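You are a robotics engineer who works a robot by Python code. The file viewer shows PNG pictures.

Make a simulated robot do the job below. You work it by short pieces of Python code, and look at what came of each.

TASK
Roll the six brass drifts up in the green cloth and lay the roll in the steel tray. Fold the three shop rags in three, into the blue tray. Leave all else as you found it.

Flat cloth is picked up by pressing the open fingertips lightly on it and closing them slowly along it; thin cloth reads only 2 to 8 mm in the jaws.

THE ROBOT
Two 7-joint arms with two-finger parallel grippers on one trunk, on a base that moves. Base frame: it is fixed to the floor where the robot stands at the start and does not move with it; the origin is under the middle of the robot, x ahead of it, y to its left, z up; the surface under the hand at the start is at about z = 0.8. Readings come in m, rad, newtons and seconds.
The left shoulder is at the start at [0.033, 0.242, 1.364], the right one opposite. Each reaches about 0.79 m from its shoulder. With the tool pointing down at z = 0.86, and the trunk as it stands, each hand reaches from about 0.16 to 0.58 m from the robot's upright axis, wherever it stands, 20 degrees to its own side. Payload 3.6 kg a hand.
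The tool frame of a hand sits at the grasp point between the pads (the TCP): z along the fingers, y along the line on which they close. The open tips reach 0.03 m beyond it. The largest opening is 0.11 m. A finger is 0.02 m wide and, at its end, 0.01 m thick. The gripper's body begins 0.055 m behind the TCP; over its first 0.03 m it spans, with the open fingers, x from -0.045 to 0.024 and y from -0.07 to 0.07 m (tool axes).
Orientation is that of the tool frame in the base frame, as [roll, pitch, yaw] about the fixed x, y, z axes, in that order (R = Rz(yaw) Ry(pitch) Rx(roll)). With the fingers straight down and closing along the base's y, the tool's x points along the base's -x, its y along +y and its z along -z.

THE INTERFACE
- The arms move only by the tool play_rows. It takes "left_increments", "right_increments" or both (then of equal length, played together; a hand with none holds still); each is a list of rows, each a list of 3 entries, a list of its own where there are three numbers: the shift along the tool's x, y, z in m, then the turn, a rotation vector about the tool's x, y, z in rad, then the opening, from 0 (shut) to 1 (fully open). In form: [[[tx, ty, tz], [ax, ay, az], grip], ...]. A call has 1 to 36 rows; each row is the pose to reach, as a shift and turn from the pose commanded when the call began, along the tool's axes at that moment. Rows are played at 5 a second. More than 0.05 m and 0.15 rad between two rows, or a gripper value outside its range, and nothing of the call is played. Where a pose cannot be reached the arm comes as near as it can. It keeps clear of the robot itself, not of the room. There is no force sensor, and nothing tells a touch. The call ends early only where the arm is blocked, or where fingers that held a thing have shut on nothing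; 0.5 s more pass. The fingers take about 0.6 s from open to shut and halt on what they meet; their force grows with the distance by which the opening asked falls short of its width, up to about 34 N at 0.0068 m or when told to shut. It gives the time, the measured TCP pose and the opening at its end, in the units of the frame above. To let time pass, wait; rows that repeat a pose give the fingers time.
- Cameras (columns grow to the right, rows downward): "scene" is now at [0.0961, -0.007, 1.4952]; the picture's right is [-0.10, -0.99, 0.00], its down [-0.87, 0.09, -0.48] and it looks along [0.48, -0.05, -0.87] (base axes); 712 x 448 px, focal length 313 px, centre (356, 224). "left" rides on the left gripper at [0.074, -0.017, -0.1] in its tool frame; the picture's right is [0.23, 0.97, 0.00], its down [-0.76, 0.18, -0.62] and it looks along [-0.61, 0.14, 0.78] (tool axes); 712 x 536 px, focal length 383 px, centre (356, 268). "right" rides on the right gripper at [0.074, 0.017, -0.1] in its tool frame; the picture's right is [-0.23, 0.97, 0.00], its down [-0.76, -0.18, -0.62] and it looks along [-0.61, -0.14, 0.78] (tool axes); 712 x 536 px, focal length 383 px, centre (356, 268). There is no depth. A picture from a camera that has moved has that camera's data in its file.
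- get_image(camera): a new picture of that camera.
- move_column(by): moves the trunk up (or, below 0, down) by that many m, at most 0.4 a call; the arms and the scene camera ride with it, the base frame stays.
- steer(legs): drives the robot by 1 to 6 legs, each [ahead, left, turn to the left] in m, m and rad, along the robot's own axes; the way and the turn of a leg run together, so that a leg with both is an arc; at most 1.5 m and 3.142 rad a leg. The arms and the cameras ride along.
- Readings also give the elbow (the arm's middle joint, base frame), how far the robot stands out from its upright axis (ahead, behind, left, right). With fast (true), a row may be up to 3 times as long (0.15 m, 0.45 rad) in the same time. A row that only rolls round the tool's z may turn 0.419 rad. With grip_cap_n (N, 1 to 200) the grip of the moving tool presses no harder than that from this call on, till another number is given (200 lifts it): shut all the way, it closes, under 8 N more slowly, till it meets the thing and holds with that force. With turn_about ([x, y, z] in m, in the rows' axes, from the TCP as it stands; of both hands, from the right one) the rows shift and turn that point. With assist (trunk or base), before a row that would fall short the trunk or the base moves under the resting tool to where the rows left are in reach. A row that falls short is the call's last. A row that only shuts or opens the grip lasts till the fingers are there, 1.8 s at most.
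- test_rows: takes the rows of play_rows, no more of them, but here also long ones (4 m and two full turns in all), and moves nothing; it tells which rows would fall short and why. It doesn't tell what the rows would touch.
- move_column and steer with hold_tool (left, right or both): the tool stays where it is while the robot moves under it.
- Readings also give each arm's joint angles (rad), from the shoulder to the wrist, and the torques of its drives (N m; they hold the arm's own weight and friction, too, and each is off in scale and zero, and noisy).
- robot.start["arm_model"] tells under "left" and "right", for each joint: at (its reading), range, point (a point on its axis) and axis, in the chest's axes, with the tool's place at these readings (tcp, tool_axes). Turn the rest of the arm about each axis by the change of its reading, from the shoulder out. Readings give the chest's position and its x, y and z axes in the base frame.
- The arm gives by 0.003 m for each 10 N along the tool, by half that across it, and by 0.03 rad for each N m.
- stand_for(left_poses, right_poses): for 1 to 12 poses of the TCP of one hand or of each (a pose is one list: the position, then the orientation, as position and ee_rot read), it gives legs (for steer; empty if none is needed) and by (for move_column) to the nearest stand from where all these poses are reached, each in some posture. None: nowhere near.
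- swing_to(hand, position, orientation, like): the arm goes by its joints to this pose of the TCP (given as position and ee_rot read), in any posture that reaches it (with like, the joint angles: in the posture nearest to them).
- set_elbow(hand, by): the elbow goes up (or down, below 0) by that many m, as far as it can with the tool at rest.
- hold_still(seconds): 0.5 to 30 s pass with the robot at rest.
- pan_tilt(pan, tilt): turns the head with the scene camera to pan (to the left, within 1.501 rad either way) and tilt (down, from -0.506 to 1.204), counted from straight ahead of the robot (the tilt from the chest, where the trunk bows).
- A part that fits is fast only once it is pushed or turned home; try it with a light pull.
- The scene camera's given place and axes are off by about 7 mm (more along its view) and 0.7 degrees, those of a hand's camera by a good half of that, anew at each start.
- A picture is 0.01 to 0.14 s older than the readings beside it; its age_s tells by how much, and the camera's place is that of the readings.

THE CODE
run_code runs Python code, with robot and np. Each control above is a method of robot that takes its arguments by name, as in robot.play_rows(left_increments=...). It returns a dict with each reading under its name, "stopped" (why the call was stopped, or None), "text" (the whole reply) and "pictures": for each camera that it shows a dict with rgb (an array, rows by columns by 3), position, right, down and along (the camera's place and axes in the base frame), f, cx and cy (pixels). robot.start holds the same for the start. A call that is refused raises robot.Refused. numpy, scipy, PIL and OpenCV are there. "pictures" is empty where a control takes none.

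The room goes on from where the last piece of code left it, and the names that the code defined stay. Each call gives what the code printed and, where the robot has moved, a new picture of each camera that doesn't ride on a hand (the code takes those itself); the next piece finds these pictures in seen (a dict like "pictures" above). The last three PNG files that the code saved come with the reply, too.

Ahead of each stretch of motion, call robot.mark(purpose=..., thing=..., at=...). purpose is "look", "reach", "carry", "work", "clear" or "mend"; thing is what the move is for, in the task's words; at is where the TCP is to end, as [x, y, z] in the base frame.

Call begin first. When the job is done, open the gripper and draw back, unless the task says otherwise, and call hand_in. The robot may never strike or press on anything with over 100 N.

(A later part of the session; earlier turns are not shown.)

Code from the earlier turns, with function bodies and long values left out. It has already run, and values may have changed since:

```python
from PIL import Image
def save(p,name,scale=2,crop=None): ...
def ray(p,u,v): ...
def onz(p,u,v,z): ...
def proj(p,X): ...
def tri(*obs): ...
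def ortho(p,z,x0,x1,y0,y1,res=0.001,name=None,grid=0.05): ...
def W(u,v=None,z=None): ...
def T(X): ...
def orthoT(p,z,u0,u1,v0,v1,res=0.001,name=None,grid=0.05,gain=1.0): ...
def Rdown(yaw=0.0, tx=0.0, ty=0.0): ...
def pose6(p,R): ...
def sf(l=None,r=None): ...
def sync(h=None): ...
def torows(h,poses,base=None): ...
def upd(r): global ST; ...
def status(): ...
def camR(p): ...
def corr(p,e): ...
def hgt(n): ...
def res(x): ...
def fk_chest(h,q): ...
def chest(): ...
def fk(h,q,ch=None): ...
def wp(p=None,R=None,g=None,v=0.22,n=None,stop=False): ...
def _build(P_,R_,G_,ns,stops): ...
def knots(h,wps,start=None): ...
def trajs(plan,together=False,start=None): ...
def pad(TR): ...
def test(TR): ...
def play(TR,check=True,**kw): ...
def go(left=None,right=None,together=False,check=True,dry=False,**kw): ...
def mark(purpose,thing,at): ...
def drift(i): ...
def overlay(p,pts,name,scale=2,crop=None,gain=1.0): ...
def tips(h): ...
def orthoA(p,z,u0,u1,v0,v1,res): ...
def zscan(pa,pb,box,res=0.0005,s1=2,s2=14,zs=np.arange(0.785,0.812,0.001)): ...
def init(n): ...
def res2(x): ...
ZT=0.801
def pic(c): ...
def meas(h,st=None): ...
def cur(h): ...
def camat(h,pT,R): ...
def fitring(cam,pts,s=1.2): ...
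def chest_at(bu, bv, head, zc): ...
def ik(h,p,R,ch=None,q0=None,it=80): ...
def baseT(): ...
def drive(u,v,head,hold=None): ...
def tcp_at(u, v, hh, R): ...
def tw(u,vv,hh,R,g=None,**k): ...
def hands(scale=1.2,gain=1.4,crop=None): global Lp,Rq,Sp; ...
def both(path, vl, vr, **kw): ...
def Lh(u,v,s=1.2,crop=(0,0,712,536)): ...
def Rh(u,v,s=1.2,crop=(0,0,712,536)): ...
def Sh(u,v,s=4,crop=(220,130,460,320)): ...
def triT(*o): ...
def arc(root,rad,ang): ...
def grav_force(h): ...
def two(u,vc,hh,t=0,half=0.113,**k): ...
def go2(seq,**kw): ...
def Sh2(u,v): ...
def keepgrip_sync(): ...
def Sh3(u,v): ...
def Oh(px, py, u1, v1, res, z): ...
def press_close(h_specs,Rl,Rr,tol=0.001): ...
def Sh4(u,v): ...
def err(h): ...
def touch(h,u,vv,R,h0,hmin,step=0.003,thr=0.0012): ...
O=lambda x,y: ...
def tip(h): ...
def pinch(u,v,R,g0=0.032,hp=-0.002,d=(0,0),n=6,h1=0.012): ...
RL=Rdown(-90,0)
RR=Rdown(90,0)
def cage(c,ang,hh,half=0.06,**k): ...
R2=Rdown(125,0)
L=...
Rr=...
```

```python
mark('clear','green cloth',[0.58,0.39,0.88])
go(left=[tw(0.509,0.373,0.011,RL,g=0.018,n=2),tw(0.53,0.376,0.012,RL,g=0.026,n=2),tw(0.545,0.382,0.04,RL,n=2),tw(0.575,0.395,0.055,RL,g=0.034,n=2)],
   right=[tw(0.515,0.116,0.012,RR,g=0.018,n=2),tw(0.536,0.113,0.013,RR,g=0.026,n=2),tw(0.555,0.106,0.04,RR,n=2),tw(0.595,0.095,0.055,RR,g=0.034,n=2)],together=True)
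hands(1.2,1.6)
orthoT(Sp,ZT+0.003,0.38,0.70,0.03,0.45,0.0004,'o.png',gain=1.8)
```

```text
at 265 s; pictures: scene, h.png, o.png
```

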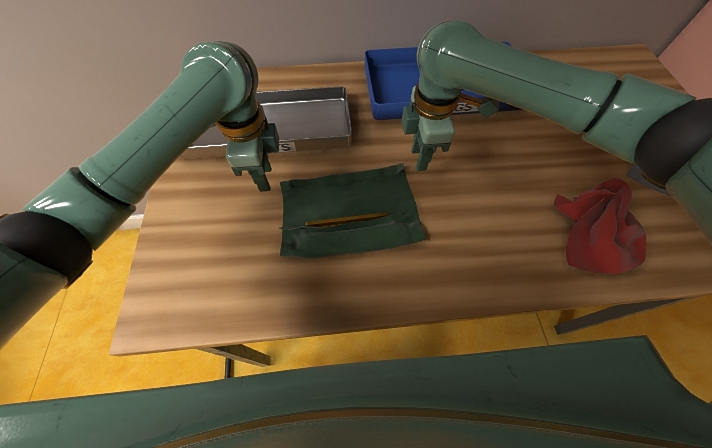

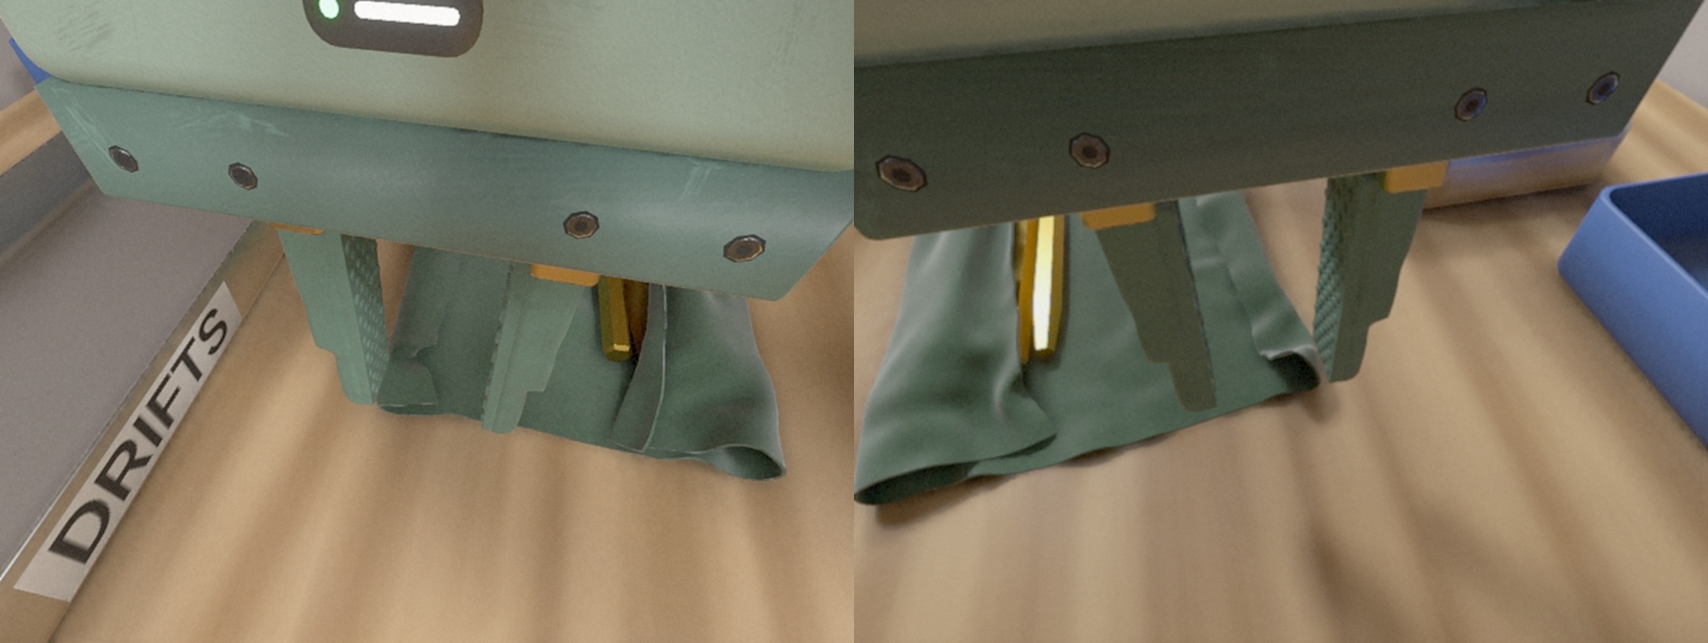

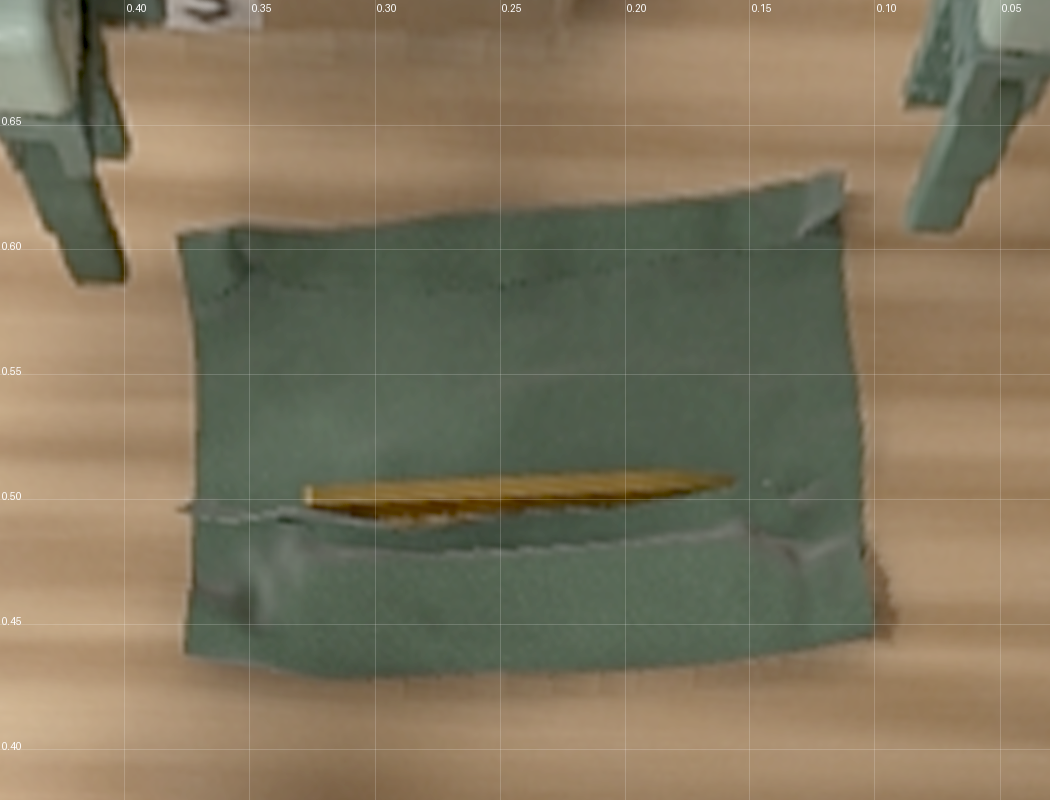

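```python
print(triT(Lh(648,447),Oh(178,510,0.70,0.45,0.0004,ZT+0.003)))
print(triT(Rh(1055,437),Oh(835,482,0.70,0.45,0.0004,ZT+0.003)))
overlay(Lp,[],None,5,crop=(30,100,260,320),gain=1.8).rotate(180).save('a.png')
overlay(Rq,[],None,5,crop=(480,90,712,380),gain=1.8).rotate(180).save('b.png')
```

```text
(array([0.812 , 0.6678, 0.9697]), [106.8, 859.5])
(array([ 0.8899, -0.236 ,  1.037 ]), [96.6, 1561.7])
at 265 s; pictures: a.png, b.png
```

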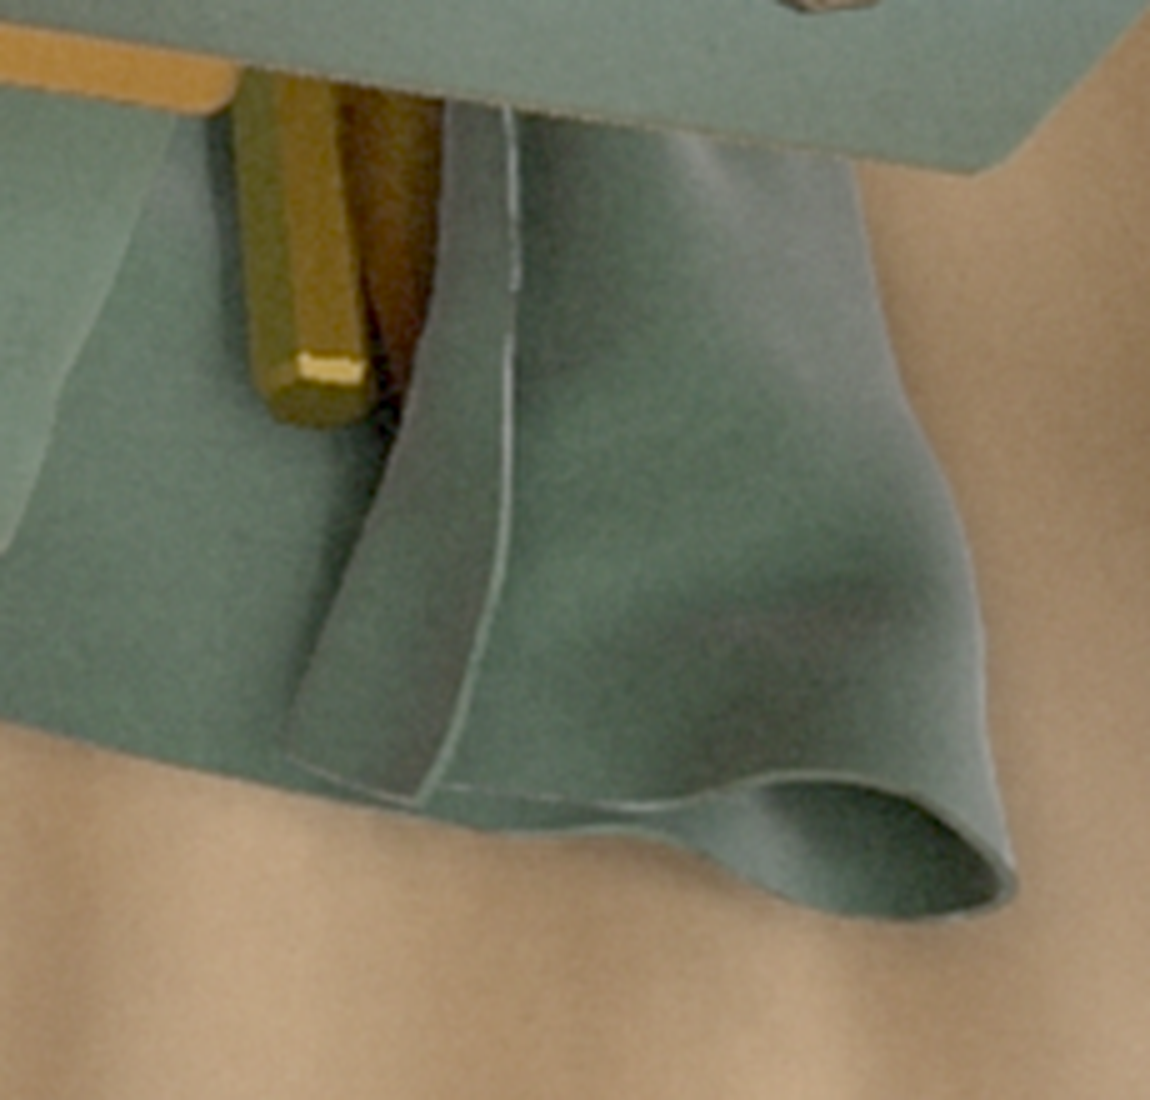

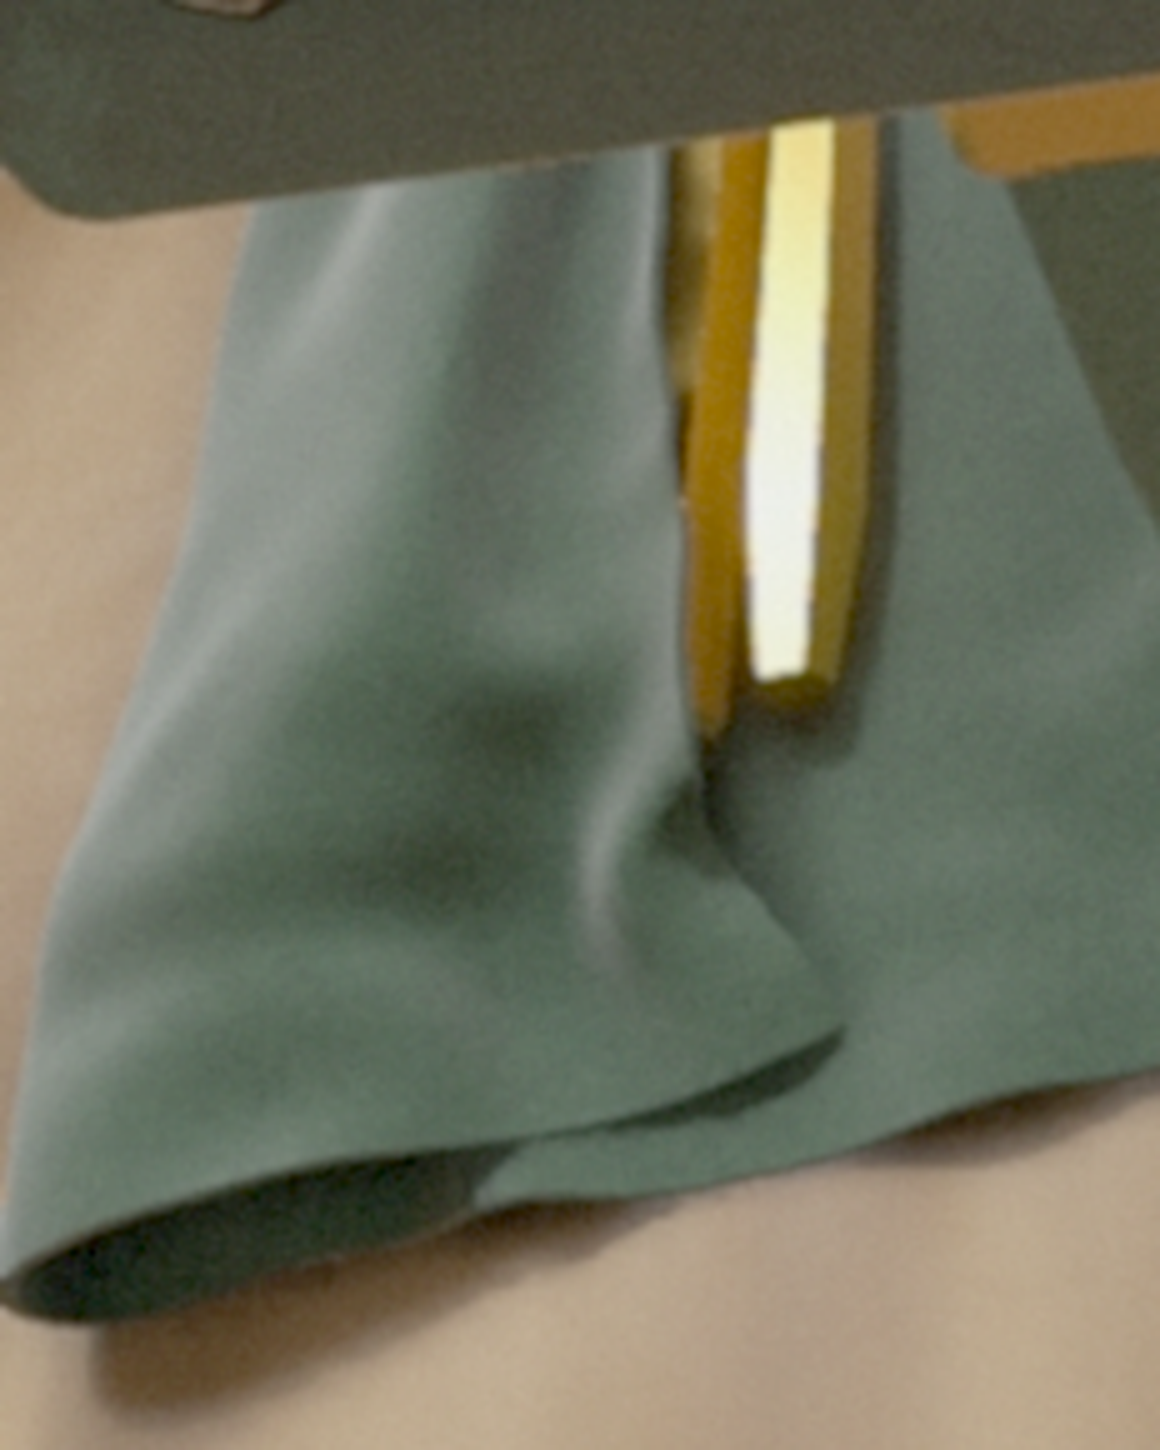

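```python
mark('work','green cloth',[0.592,0.366,0.83])
L=[tw(0.591,0.366,0.014,RL,g=0.025,n=3),tw(0.591,0.366,-0.0012,RL,n=3,stop=True),tw(0.591,0.366,-0.0012,RL,n=1),tw(0.583,0.366,-0.0012,RL,g=0.004,n=5),tw(0.582,0.366,-0.0008,RL,g=0,n=2,stop=True),
   tw(0.568,0.366,0.035,RL,n=3),tw(0.525,0.367,0.072,RL,n=4),tw(0.495,0.368,0.084,RL,n=3)]
Rr=[tw(0.614,0.125,0.022,RR,g=0.034,n=3),tw(0.614,0.125,-0.0005,RR,n=3,stop=True),tw(0.614,0.125,-0.0005,RR,n=1),tw(0.602,0.125,-0.0005,RR,g=0.004,n=5),tw(0.601,0.125,0,RR,g=0,n=2,stop=True),
   tw(0.585,0.124,0.038,RR,n=3),tw(0.535,0.122,0.08,RR,n=4),tw(0.498,0.121,0.092,RR,n=3)]
go(left=L,right=Rr,together=True)
status()
hands(1.2,1.6)
overlay(Sp,[],'b.png',6,crop=(255,145,450,305),gain=1.8)
```

```text
left T [0.4956 0.3679 0.9158] open 0.0051 err [ 0.6 -0.1 -0.2] ang 0.003 q [1.004, 0.433, -1.068, 1.878, 1.916, -2.407, 0.534]
right T [0.4985 0.1204 0.9238] open 0.0066 err [ 0.5 -0.6 -0.2] ang 0.003 q [1.311, 0.686, -1.419, 1.939, 1.885, -1.929, 0.284]
base T [0.065 0.27 ] head 0.1 chest [0.113 0.27  1.213] t 280.6
at 281 s; pictures: scene, h.png, b.png
```

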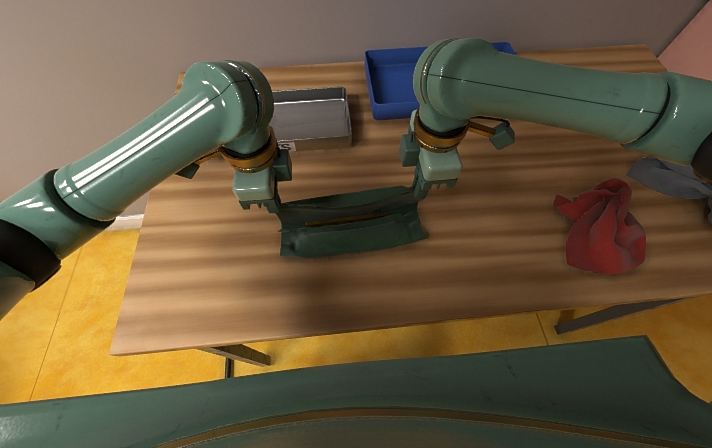

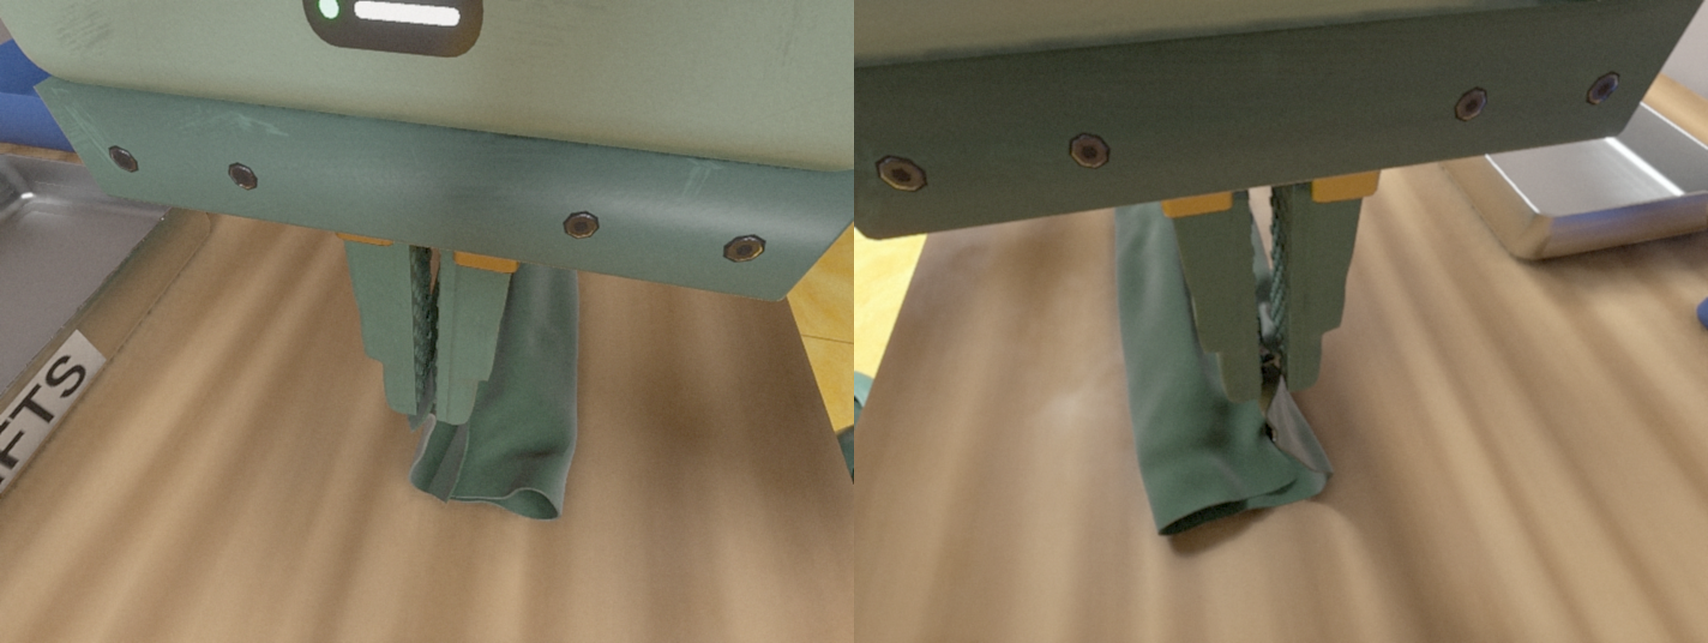

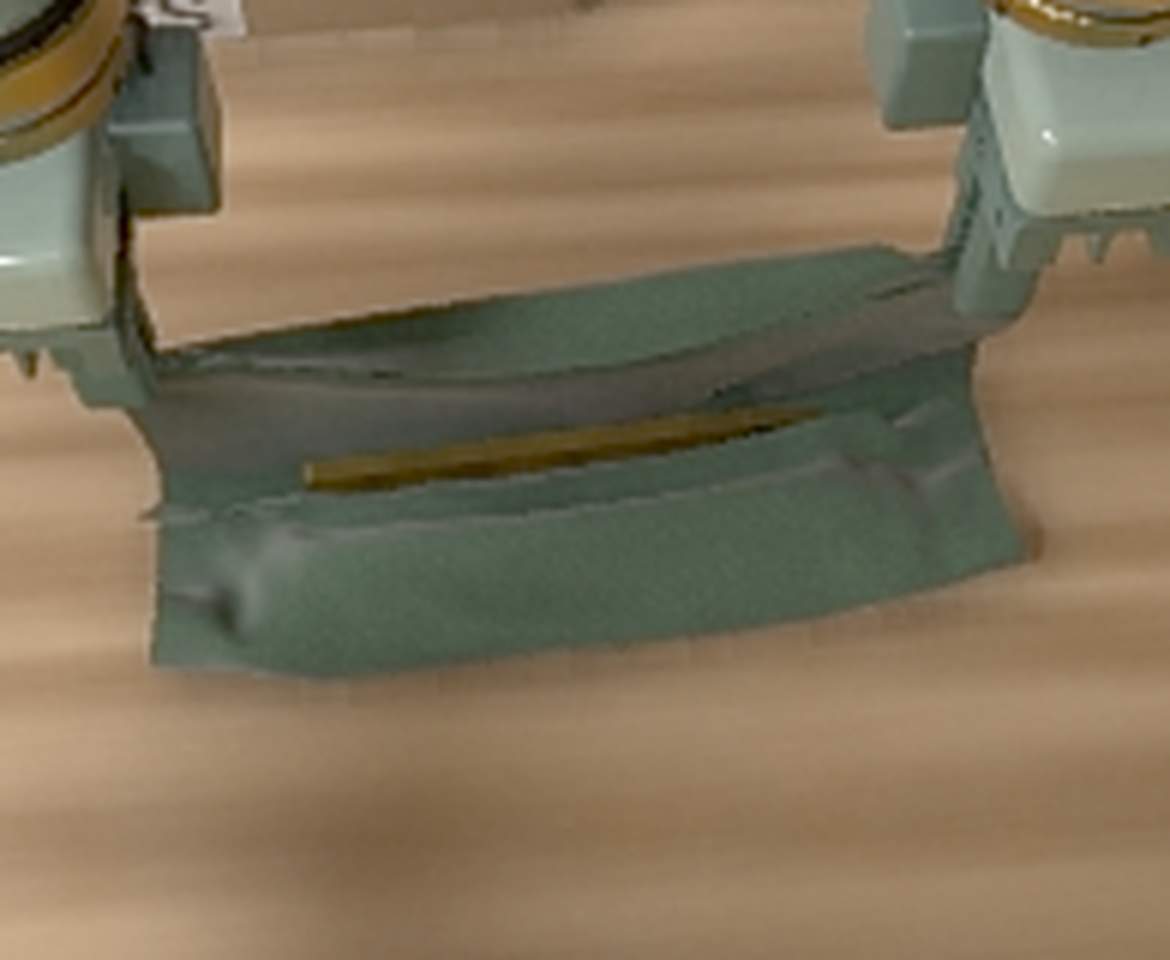

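```python
mark('work','green cloth',[0.425,0.368,0.885])
go(left=[tw(0.46,0.369,0.081,RL,n=3),tw(0.425,0.37,0.056,Rdown(-90,-5),n=3)],right=[tw(0.46,0.12,0.089,RR,n=3),tw(0.423,0.119,0.061,Rdown(90,-5),n=3)],together=True)
status()
hands(1.2,1.6)
overlay(Sp,[],'b.png',6,crop=(255,145,450,305),gain=1.8)
```

```text
left T [0.4229 0.3696 0.8875] open 0.0047 err [ 0.6 -0.4 -0.3] ang 0.003 q [0.848, 0.513, -1.147, 2.164, 1.726, -2.381, 0.679]
right T [0.4211 0.119  0.8924] open 0.0066 err [ 0.7  0.  -0.5] ang 0.004 q [1.168, 0.778, -1.484, 2.25, 1.625, -1.906, 0.499]
base T [0.065 0.27 ] head 0.1 chest [0.113 0.27  1.213] t 282.4
at 283 s; pictures: scene, h.png, b.png
```

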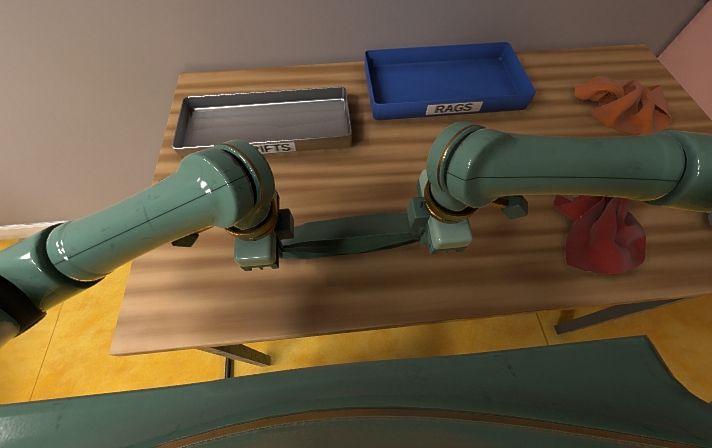

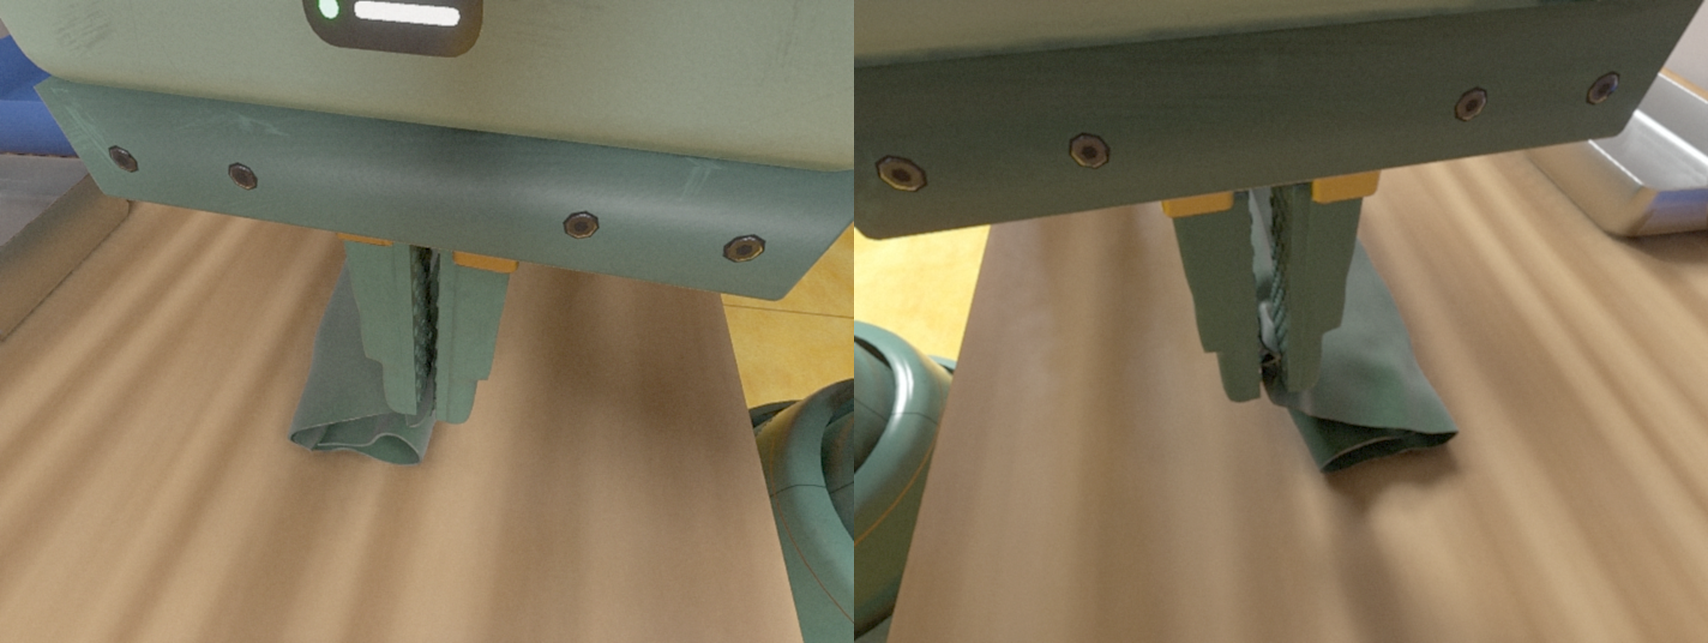

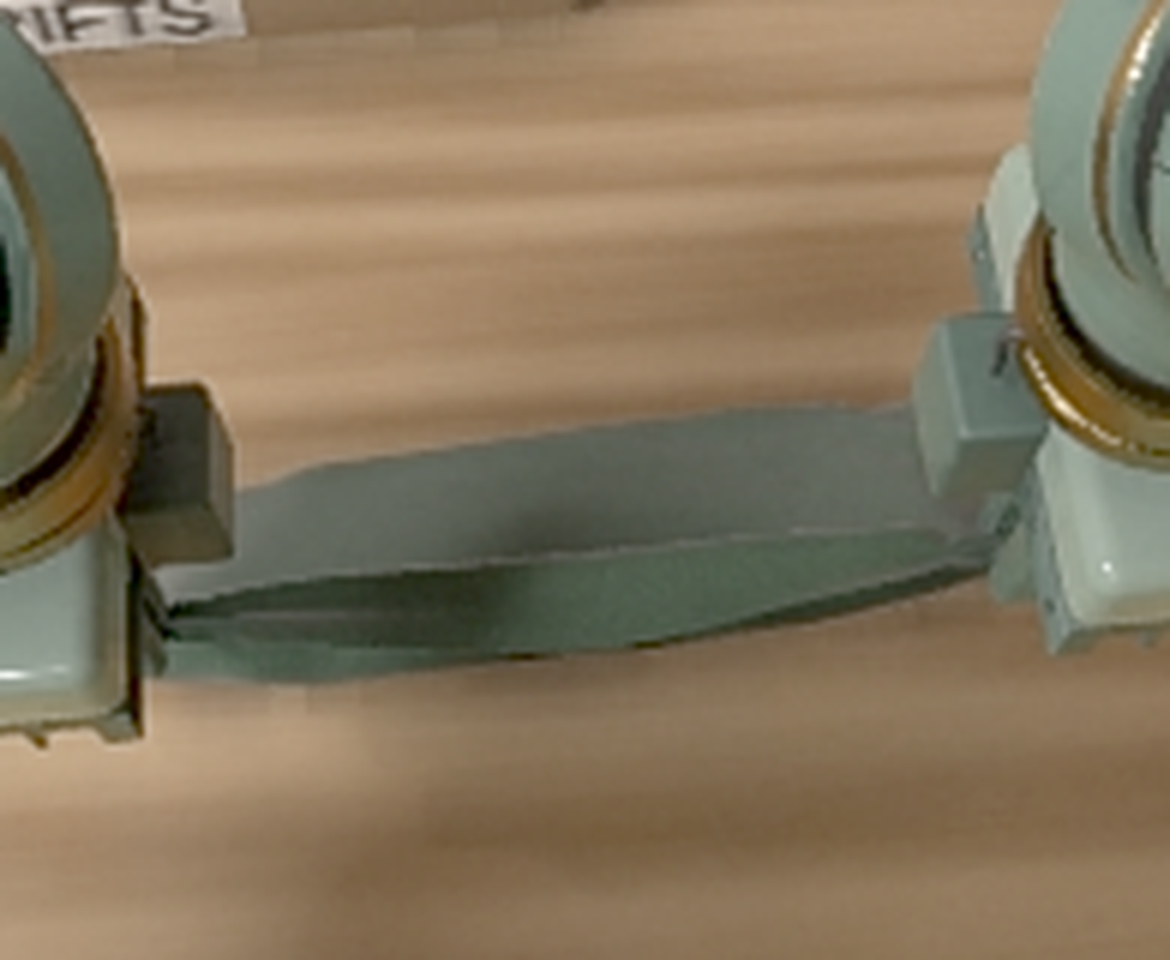

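```python
mark('work','green cloth',[0.395,0.37,0.85])
go(left=[tw(0.402,0.37,0.038,Rdown(-90,-6),n=3),tw(0.392,0.37,0.026,Rdown(-90,-6),n=2)],right=[tw(0.402,0.119,0.04,Rdown(90,-6),n=3),tw(0.391,0.119,0.027,Rdown(90,-6),n=2)],together=True)
status()
hands(1.2,1.6)
overlay(Sp,[],'b.png',6,crop=(255,145,450,305),gain=1.8)
orthoT(Sp,ZT+0.012,0.33,0.60,0.03,0.45,0.0004,'o.png',gain=1.8)
```

```text
left T [0.3893 0.3692 0.8583] open 0.0047 err [ 0.5 -0.8  0.5] ang 0.002 q [0.716, 0.524, -1.178, 2.224, 1.56, -2.363, 0.677]
right T [0.389  0.1194 0.8587] open 0.0066 err [ 1.1  0.4 -0.1] ang 0.002 q [1.058, 0.785, -1.541, 2.297, 1.45, -1.876, 0.545]
base T [0.065 0.27 ] head 0.1 chest [0.113 0.27  1.214] t 283.9
at 284 s; pictures: scene, h.png, b.png, o.png
```

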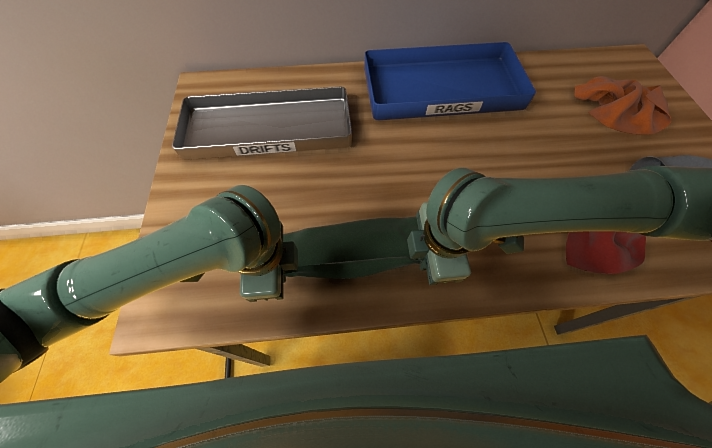

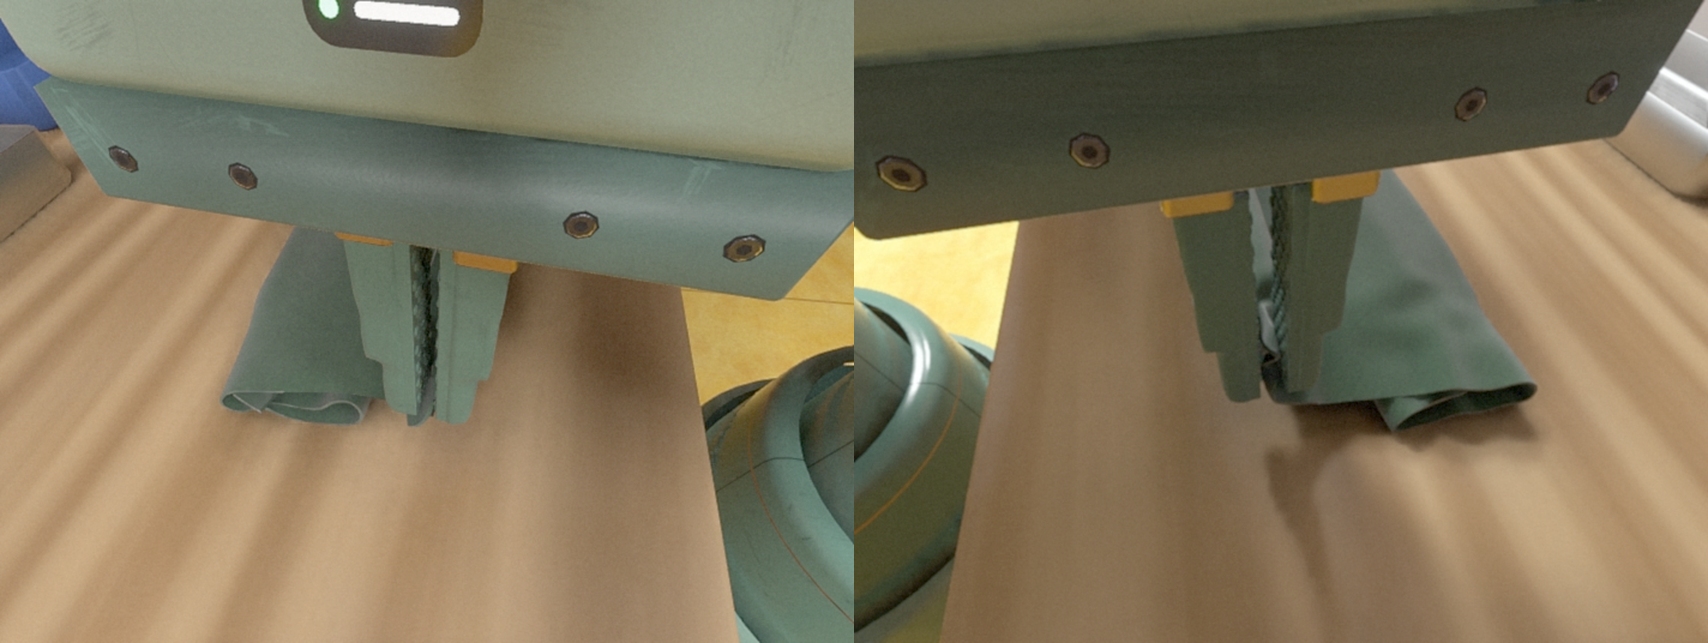

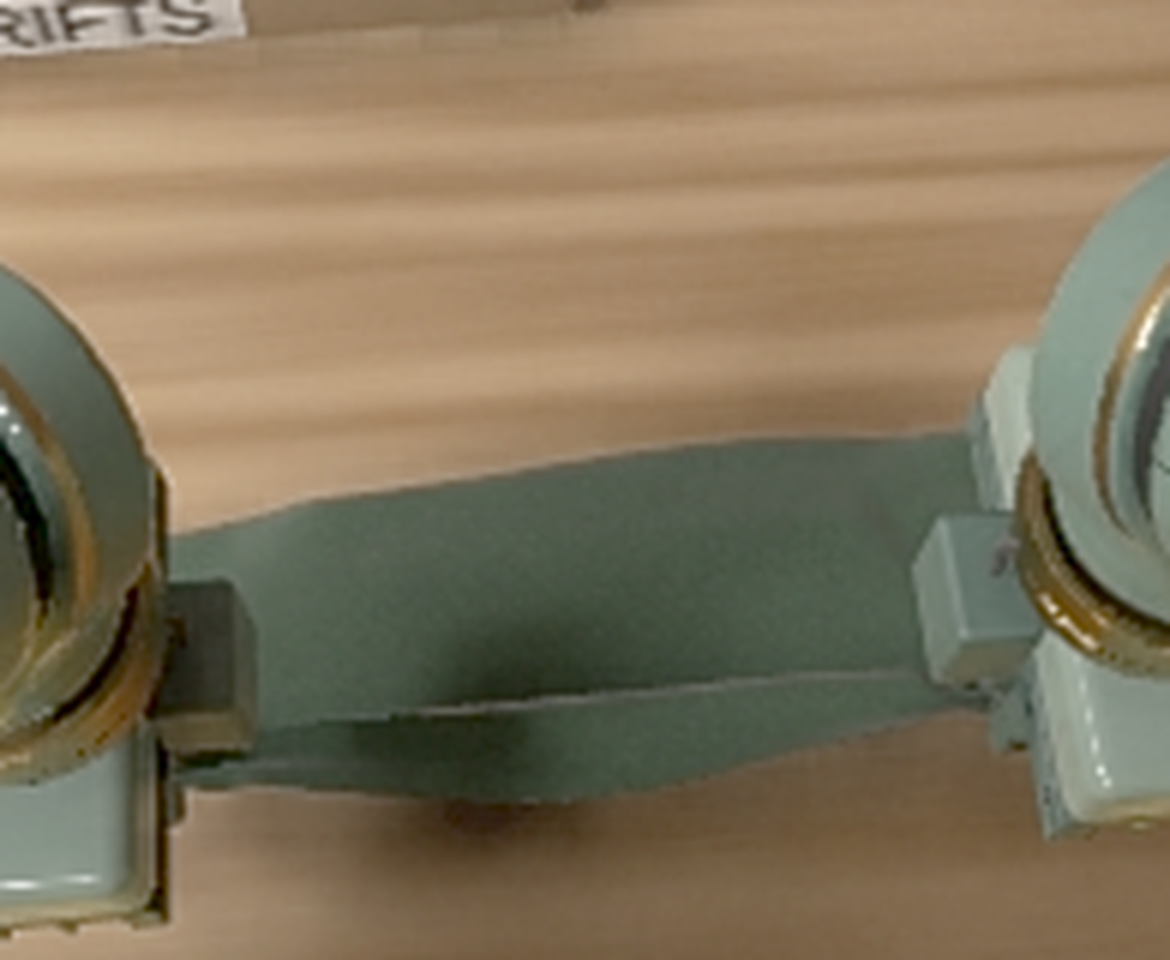

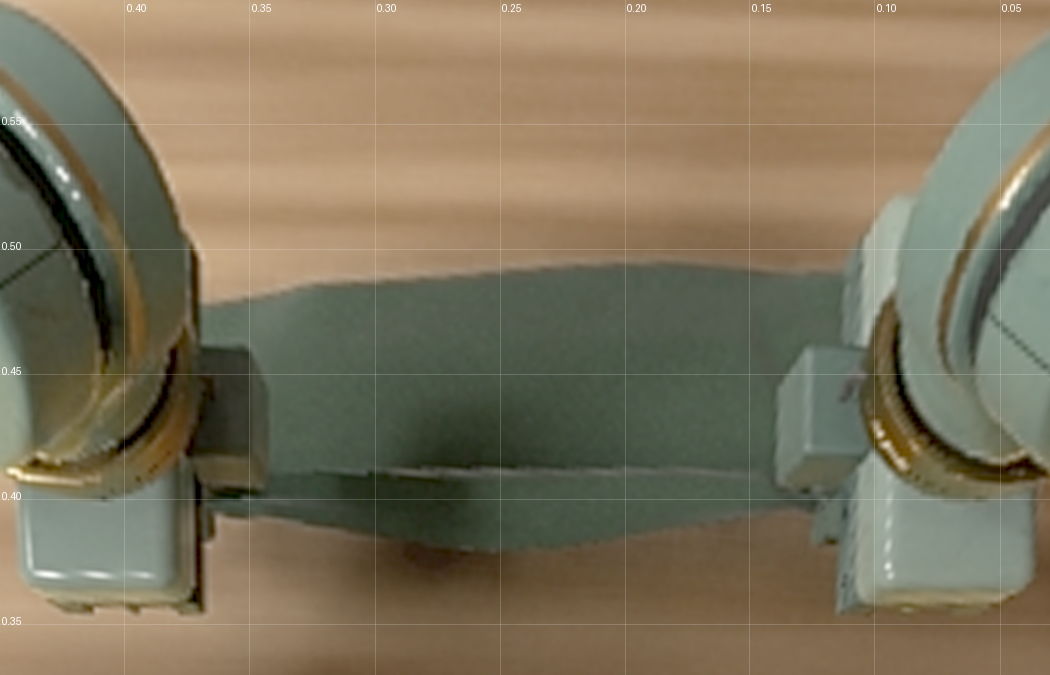

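```python
mark('clear','green cloth',[0.44,0.40,0.88])
a=Rdown(-90,-6);b=Rdown(90,-6)
go(left=[tw(0.391,0.37,0.011,a,n=2,stop=True),tw(0.386,0.37,0.009,a,g=0.032,n=3),tw(0.378,0.378,0.035,a,n=2),tw(0.44,0.41,0.05,RL,g=0.06)],
   right=[tw(0.391,0.119,0.011,b,n=2,stop=True),tw(0.386,0.119,0.009,b,g=0.032,n=3),tw(0.378,0.111,0.035,b,n=2),tw(0.45,0.075,0.05,RR,g=0.06)],together=True)
hands(1.2,1.6)
orthoT(Sp,ZT+0.008,0.33,0.60,0.03,0.45,0.0004,'o.png',gain=1.8)
A=overlay(Lp,[],None,3,crop=(200,150,500,380),gain=1.8).rotate(180);B=overlay(Rq,[],None,3,crop=(200,150,500,380),gain=1.8).rotate(180)
Image.fromarray(np.hstack([np.array(A),np.array(B)])).save('a.png')
```

```text
at 286 s; pictures: scene, h.png, o.png, a.png
```

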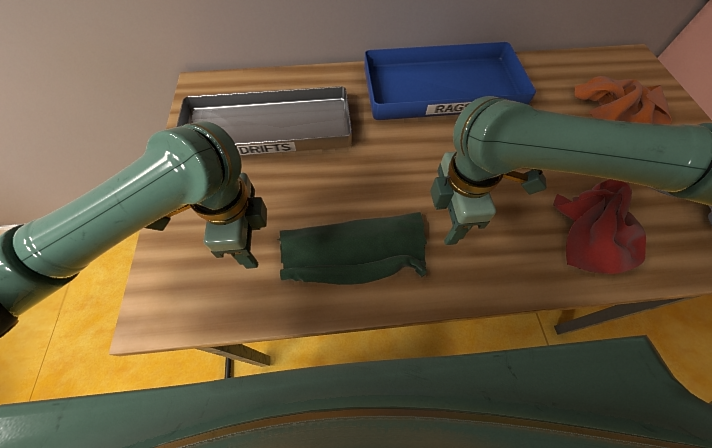

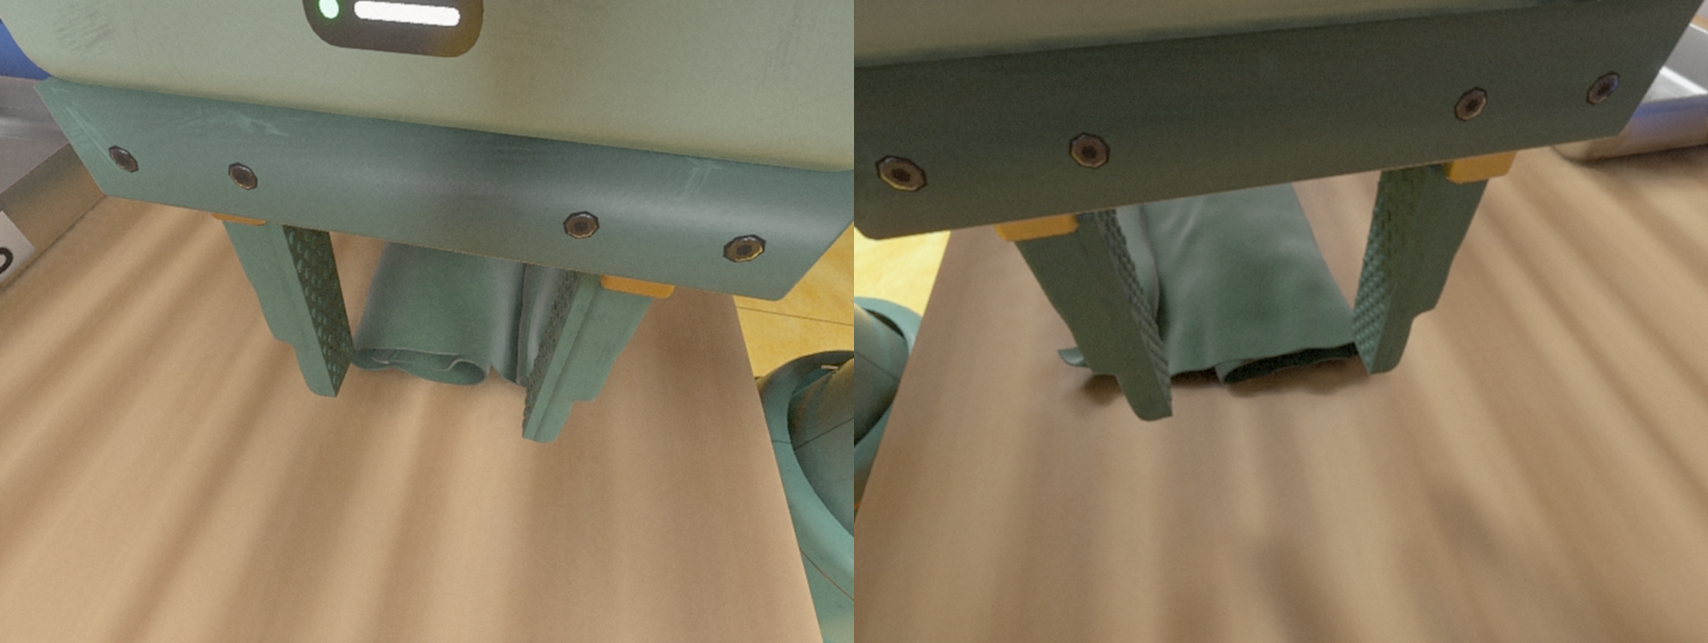

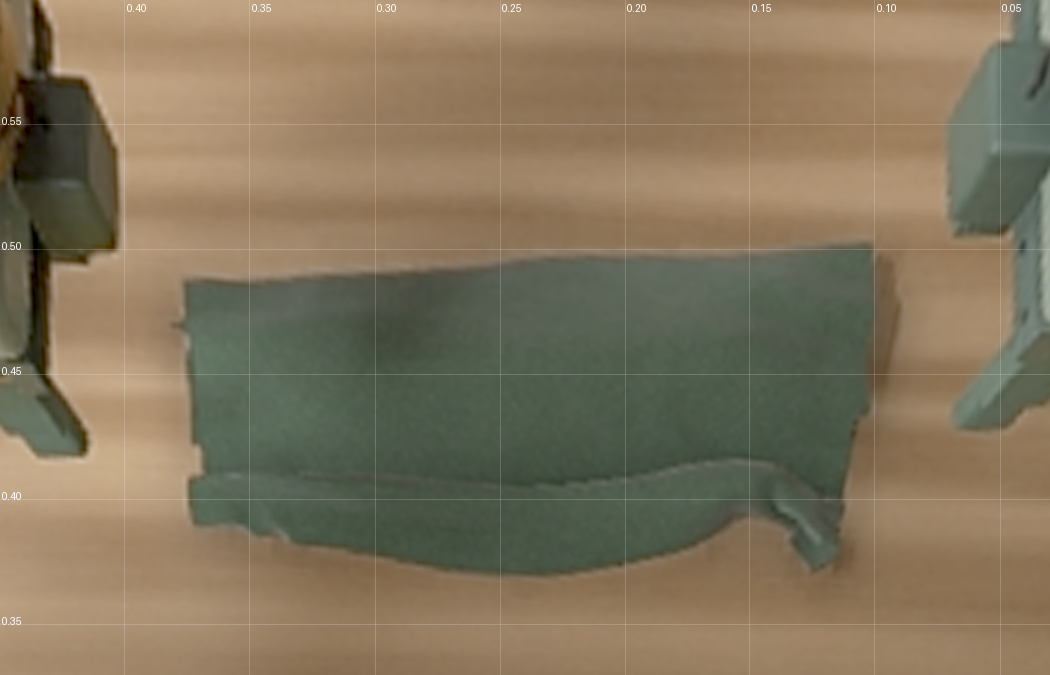

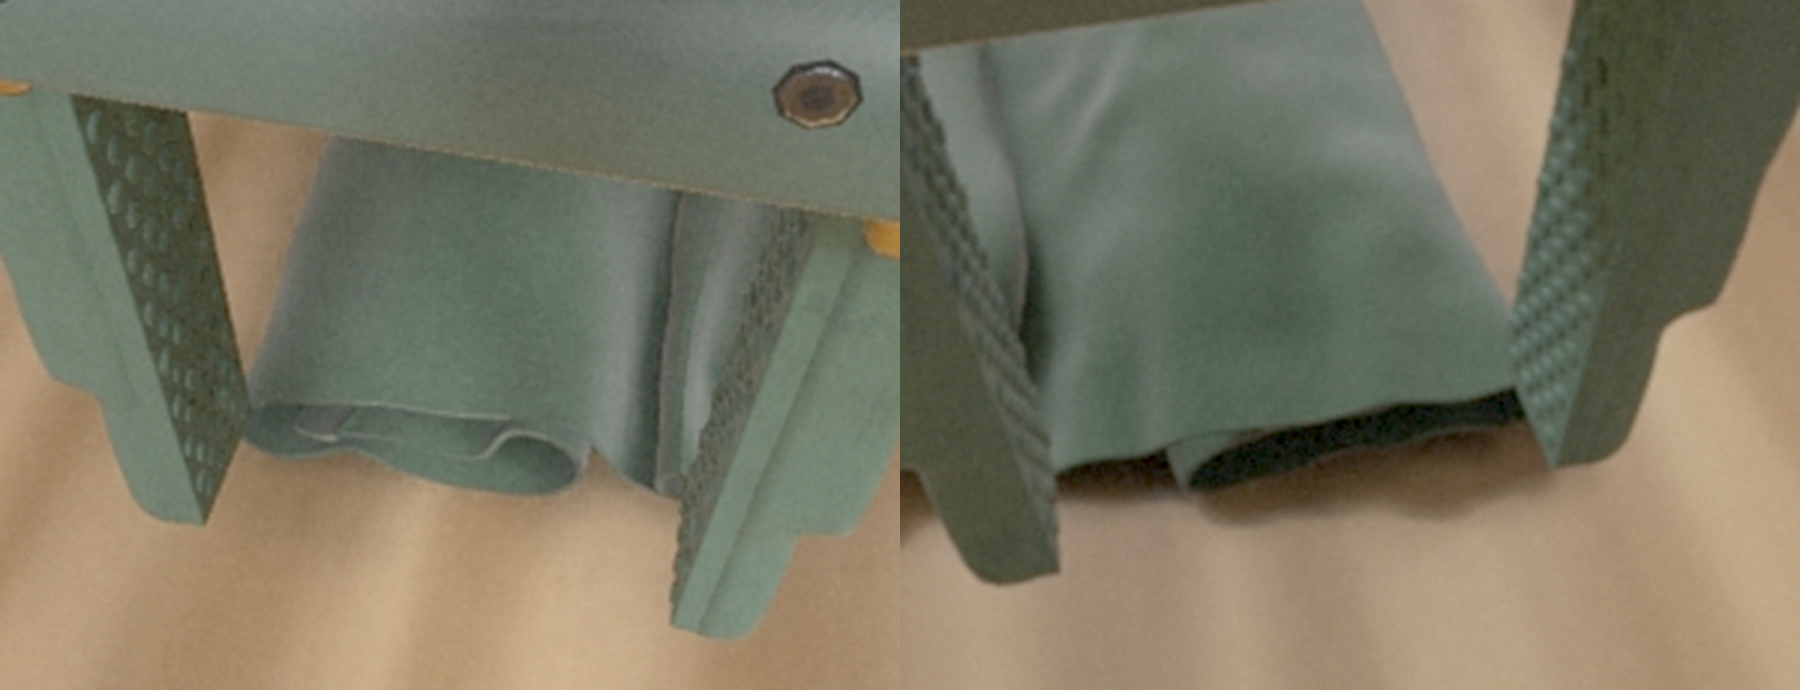

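```python
mark('reach','roll of drifts',[0.456,0.358,0.832])
a=Rdown(-87,0);b=Rdown(93,0)
L=[tw(0.456,0.362,0.03,a,g=0.074,n=3),tw(0.456,0.360,-0.0003,a,n=4,stop=True),tw(0.456,0.360,-0.0003,a,n=1),tw(0.456,0.354,-0.0003,a,g=0.01,n=9),tw(0.456,0.353,0.0,a,g=0,n=2,stop=True)]
Rr=[tw(0.468,0.119,0.03,b,g=0.078,n=3),tw(0.468,0.121,0.0,b,n=4,stop=True),tw(0.468,0.121,0.0,b,n=1),tw(0.468,0.128,0.0,b,g=0.01,n=9),tw(0.468,0.129,0.0003,b,g=0,n=2,stop=True)]
go(left=L,right=Rr,together=True)
status()
hands(1.2,1.6)
A=overlay(Lp,[],None,3,crop=(200,130,500,380),gain=1.8).rotate(180);B=overlay(Rq,[],None,3,crop=(200,130,500,380),gain=1.8).rotate(180)
Image.fromarray(np.hstack([np.array(A),np.array(B)])).save('a.png')
overlay(Sp,[],'b.png',6,crop=(255,165,450,305),gain=1.8)
```

```text
left T [0.4568 0.3531 0.8328] open 0.0074 err [0.8 0.1 0.8] ang 0.003 q [0.757, 0.387, -1.068, 1.862, 1.576, -2.272, 0.447]
right T [0.4688 0.1286 0.8331] open 0.0082 err [ 0.8 -0.4  0.8] ang 0.006 q [1.105, 0.653, -1.471, 1.897, 1.599, -1.778, 0.183]
base T [0.065 0.27 ] head 0.1 chest [0.113 0.27  1.213] t 301.2
at 301 s; pictures: scene, h.png, a.png, b.png
```

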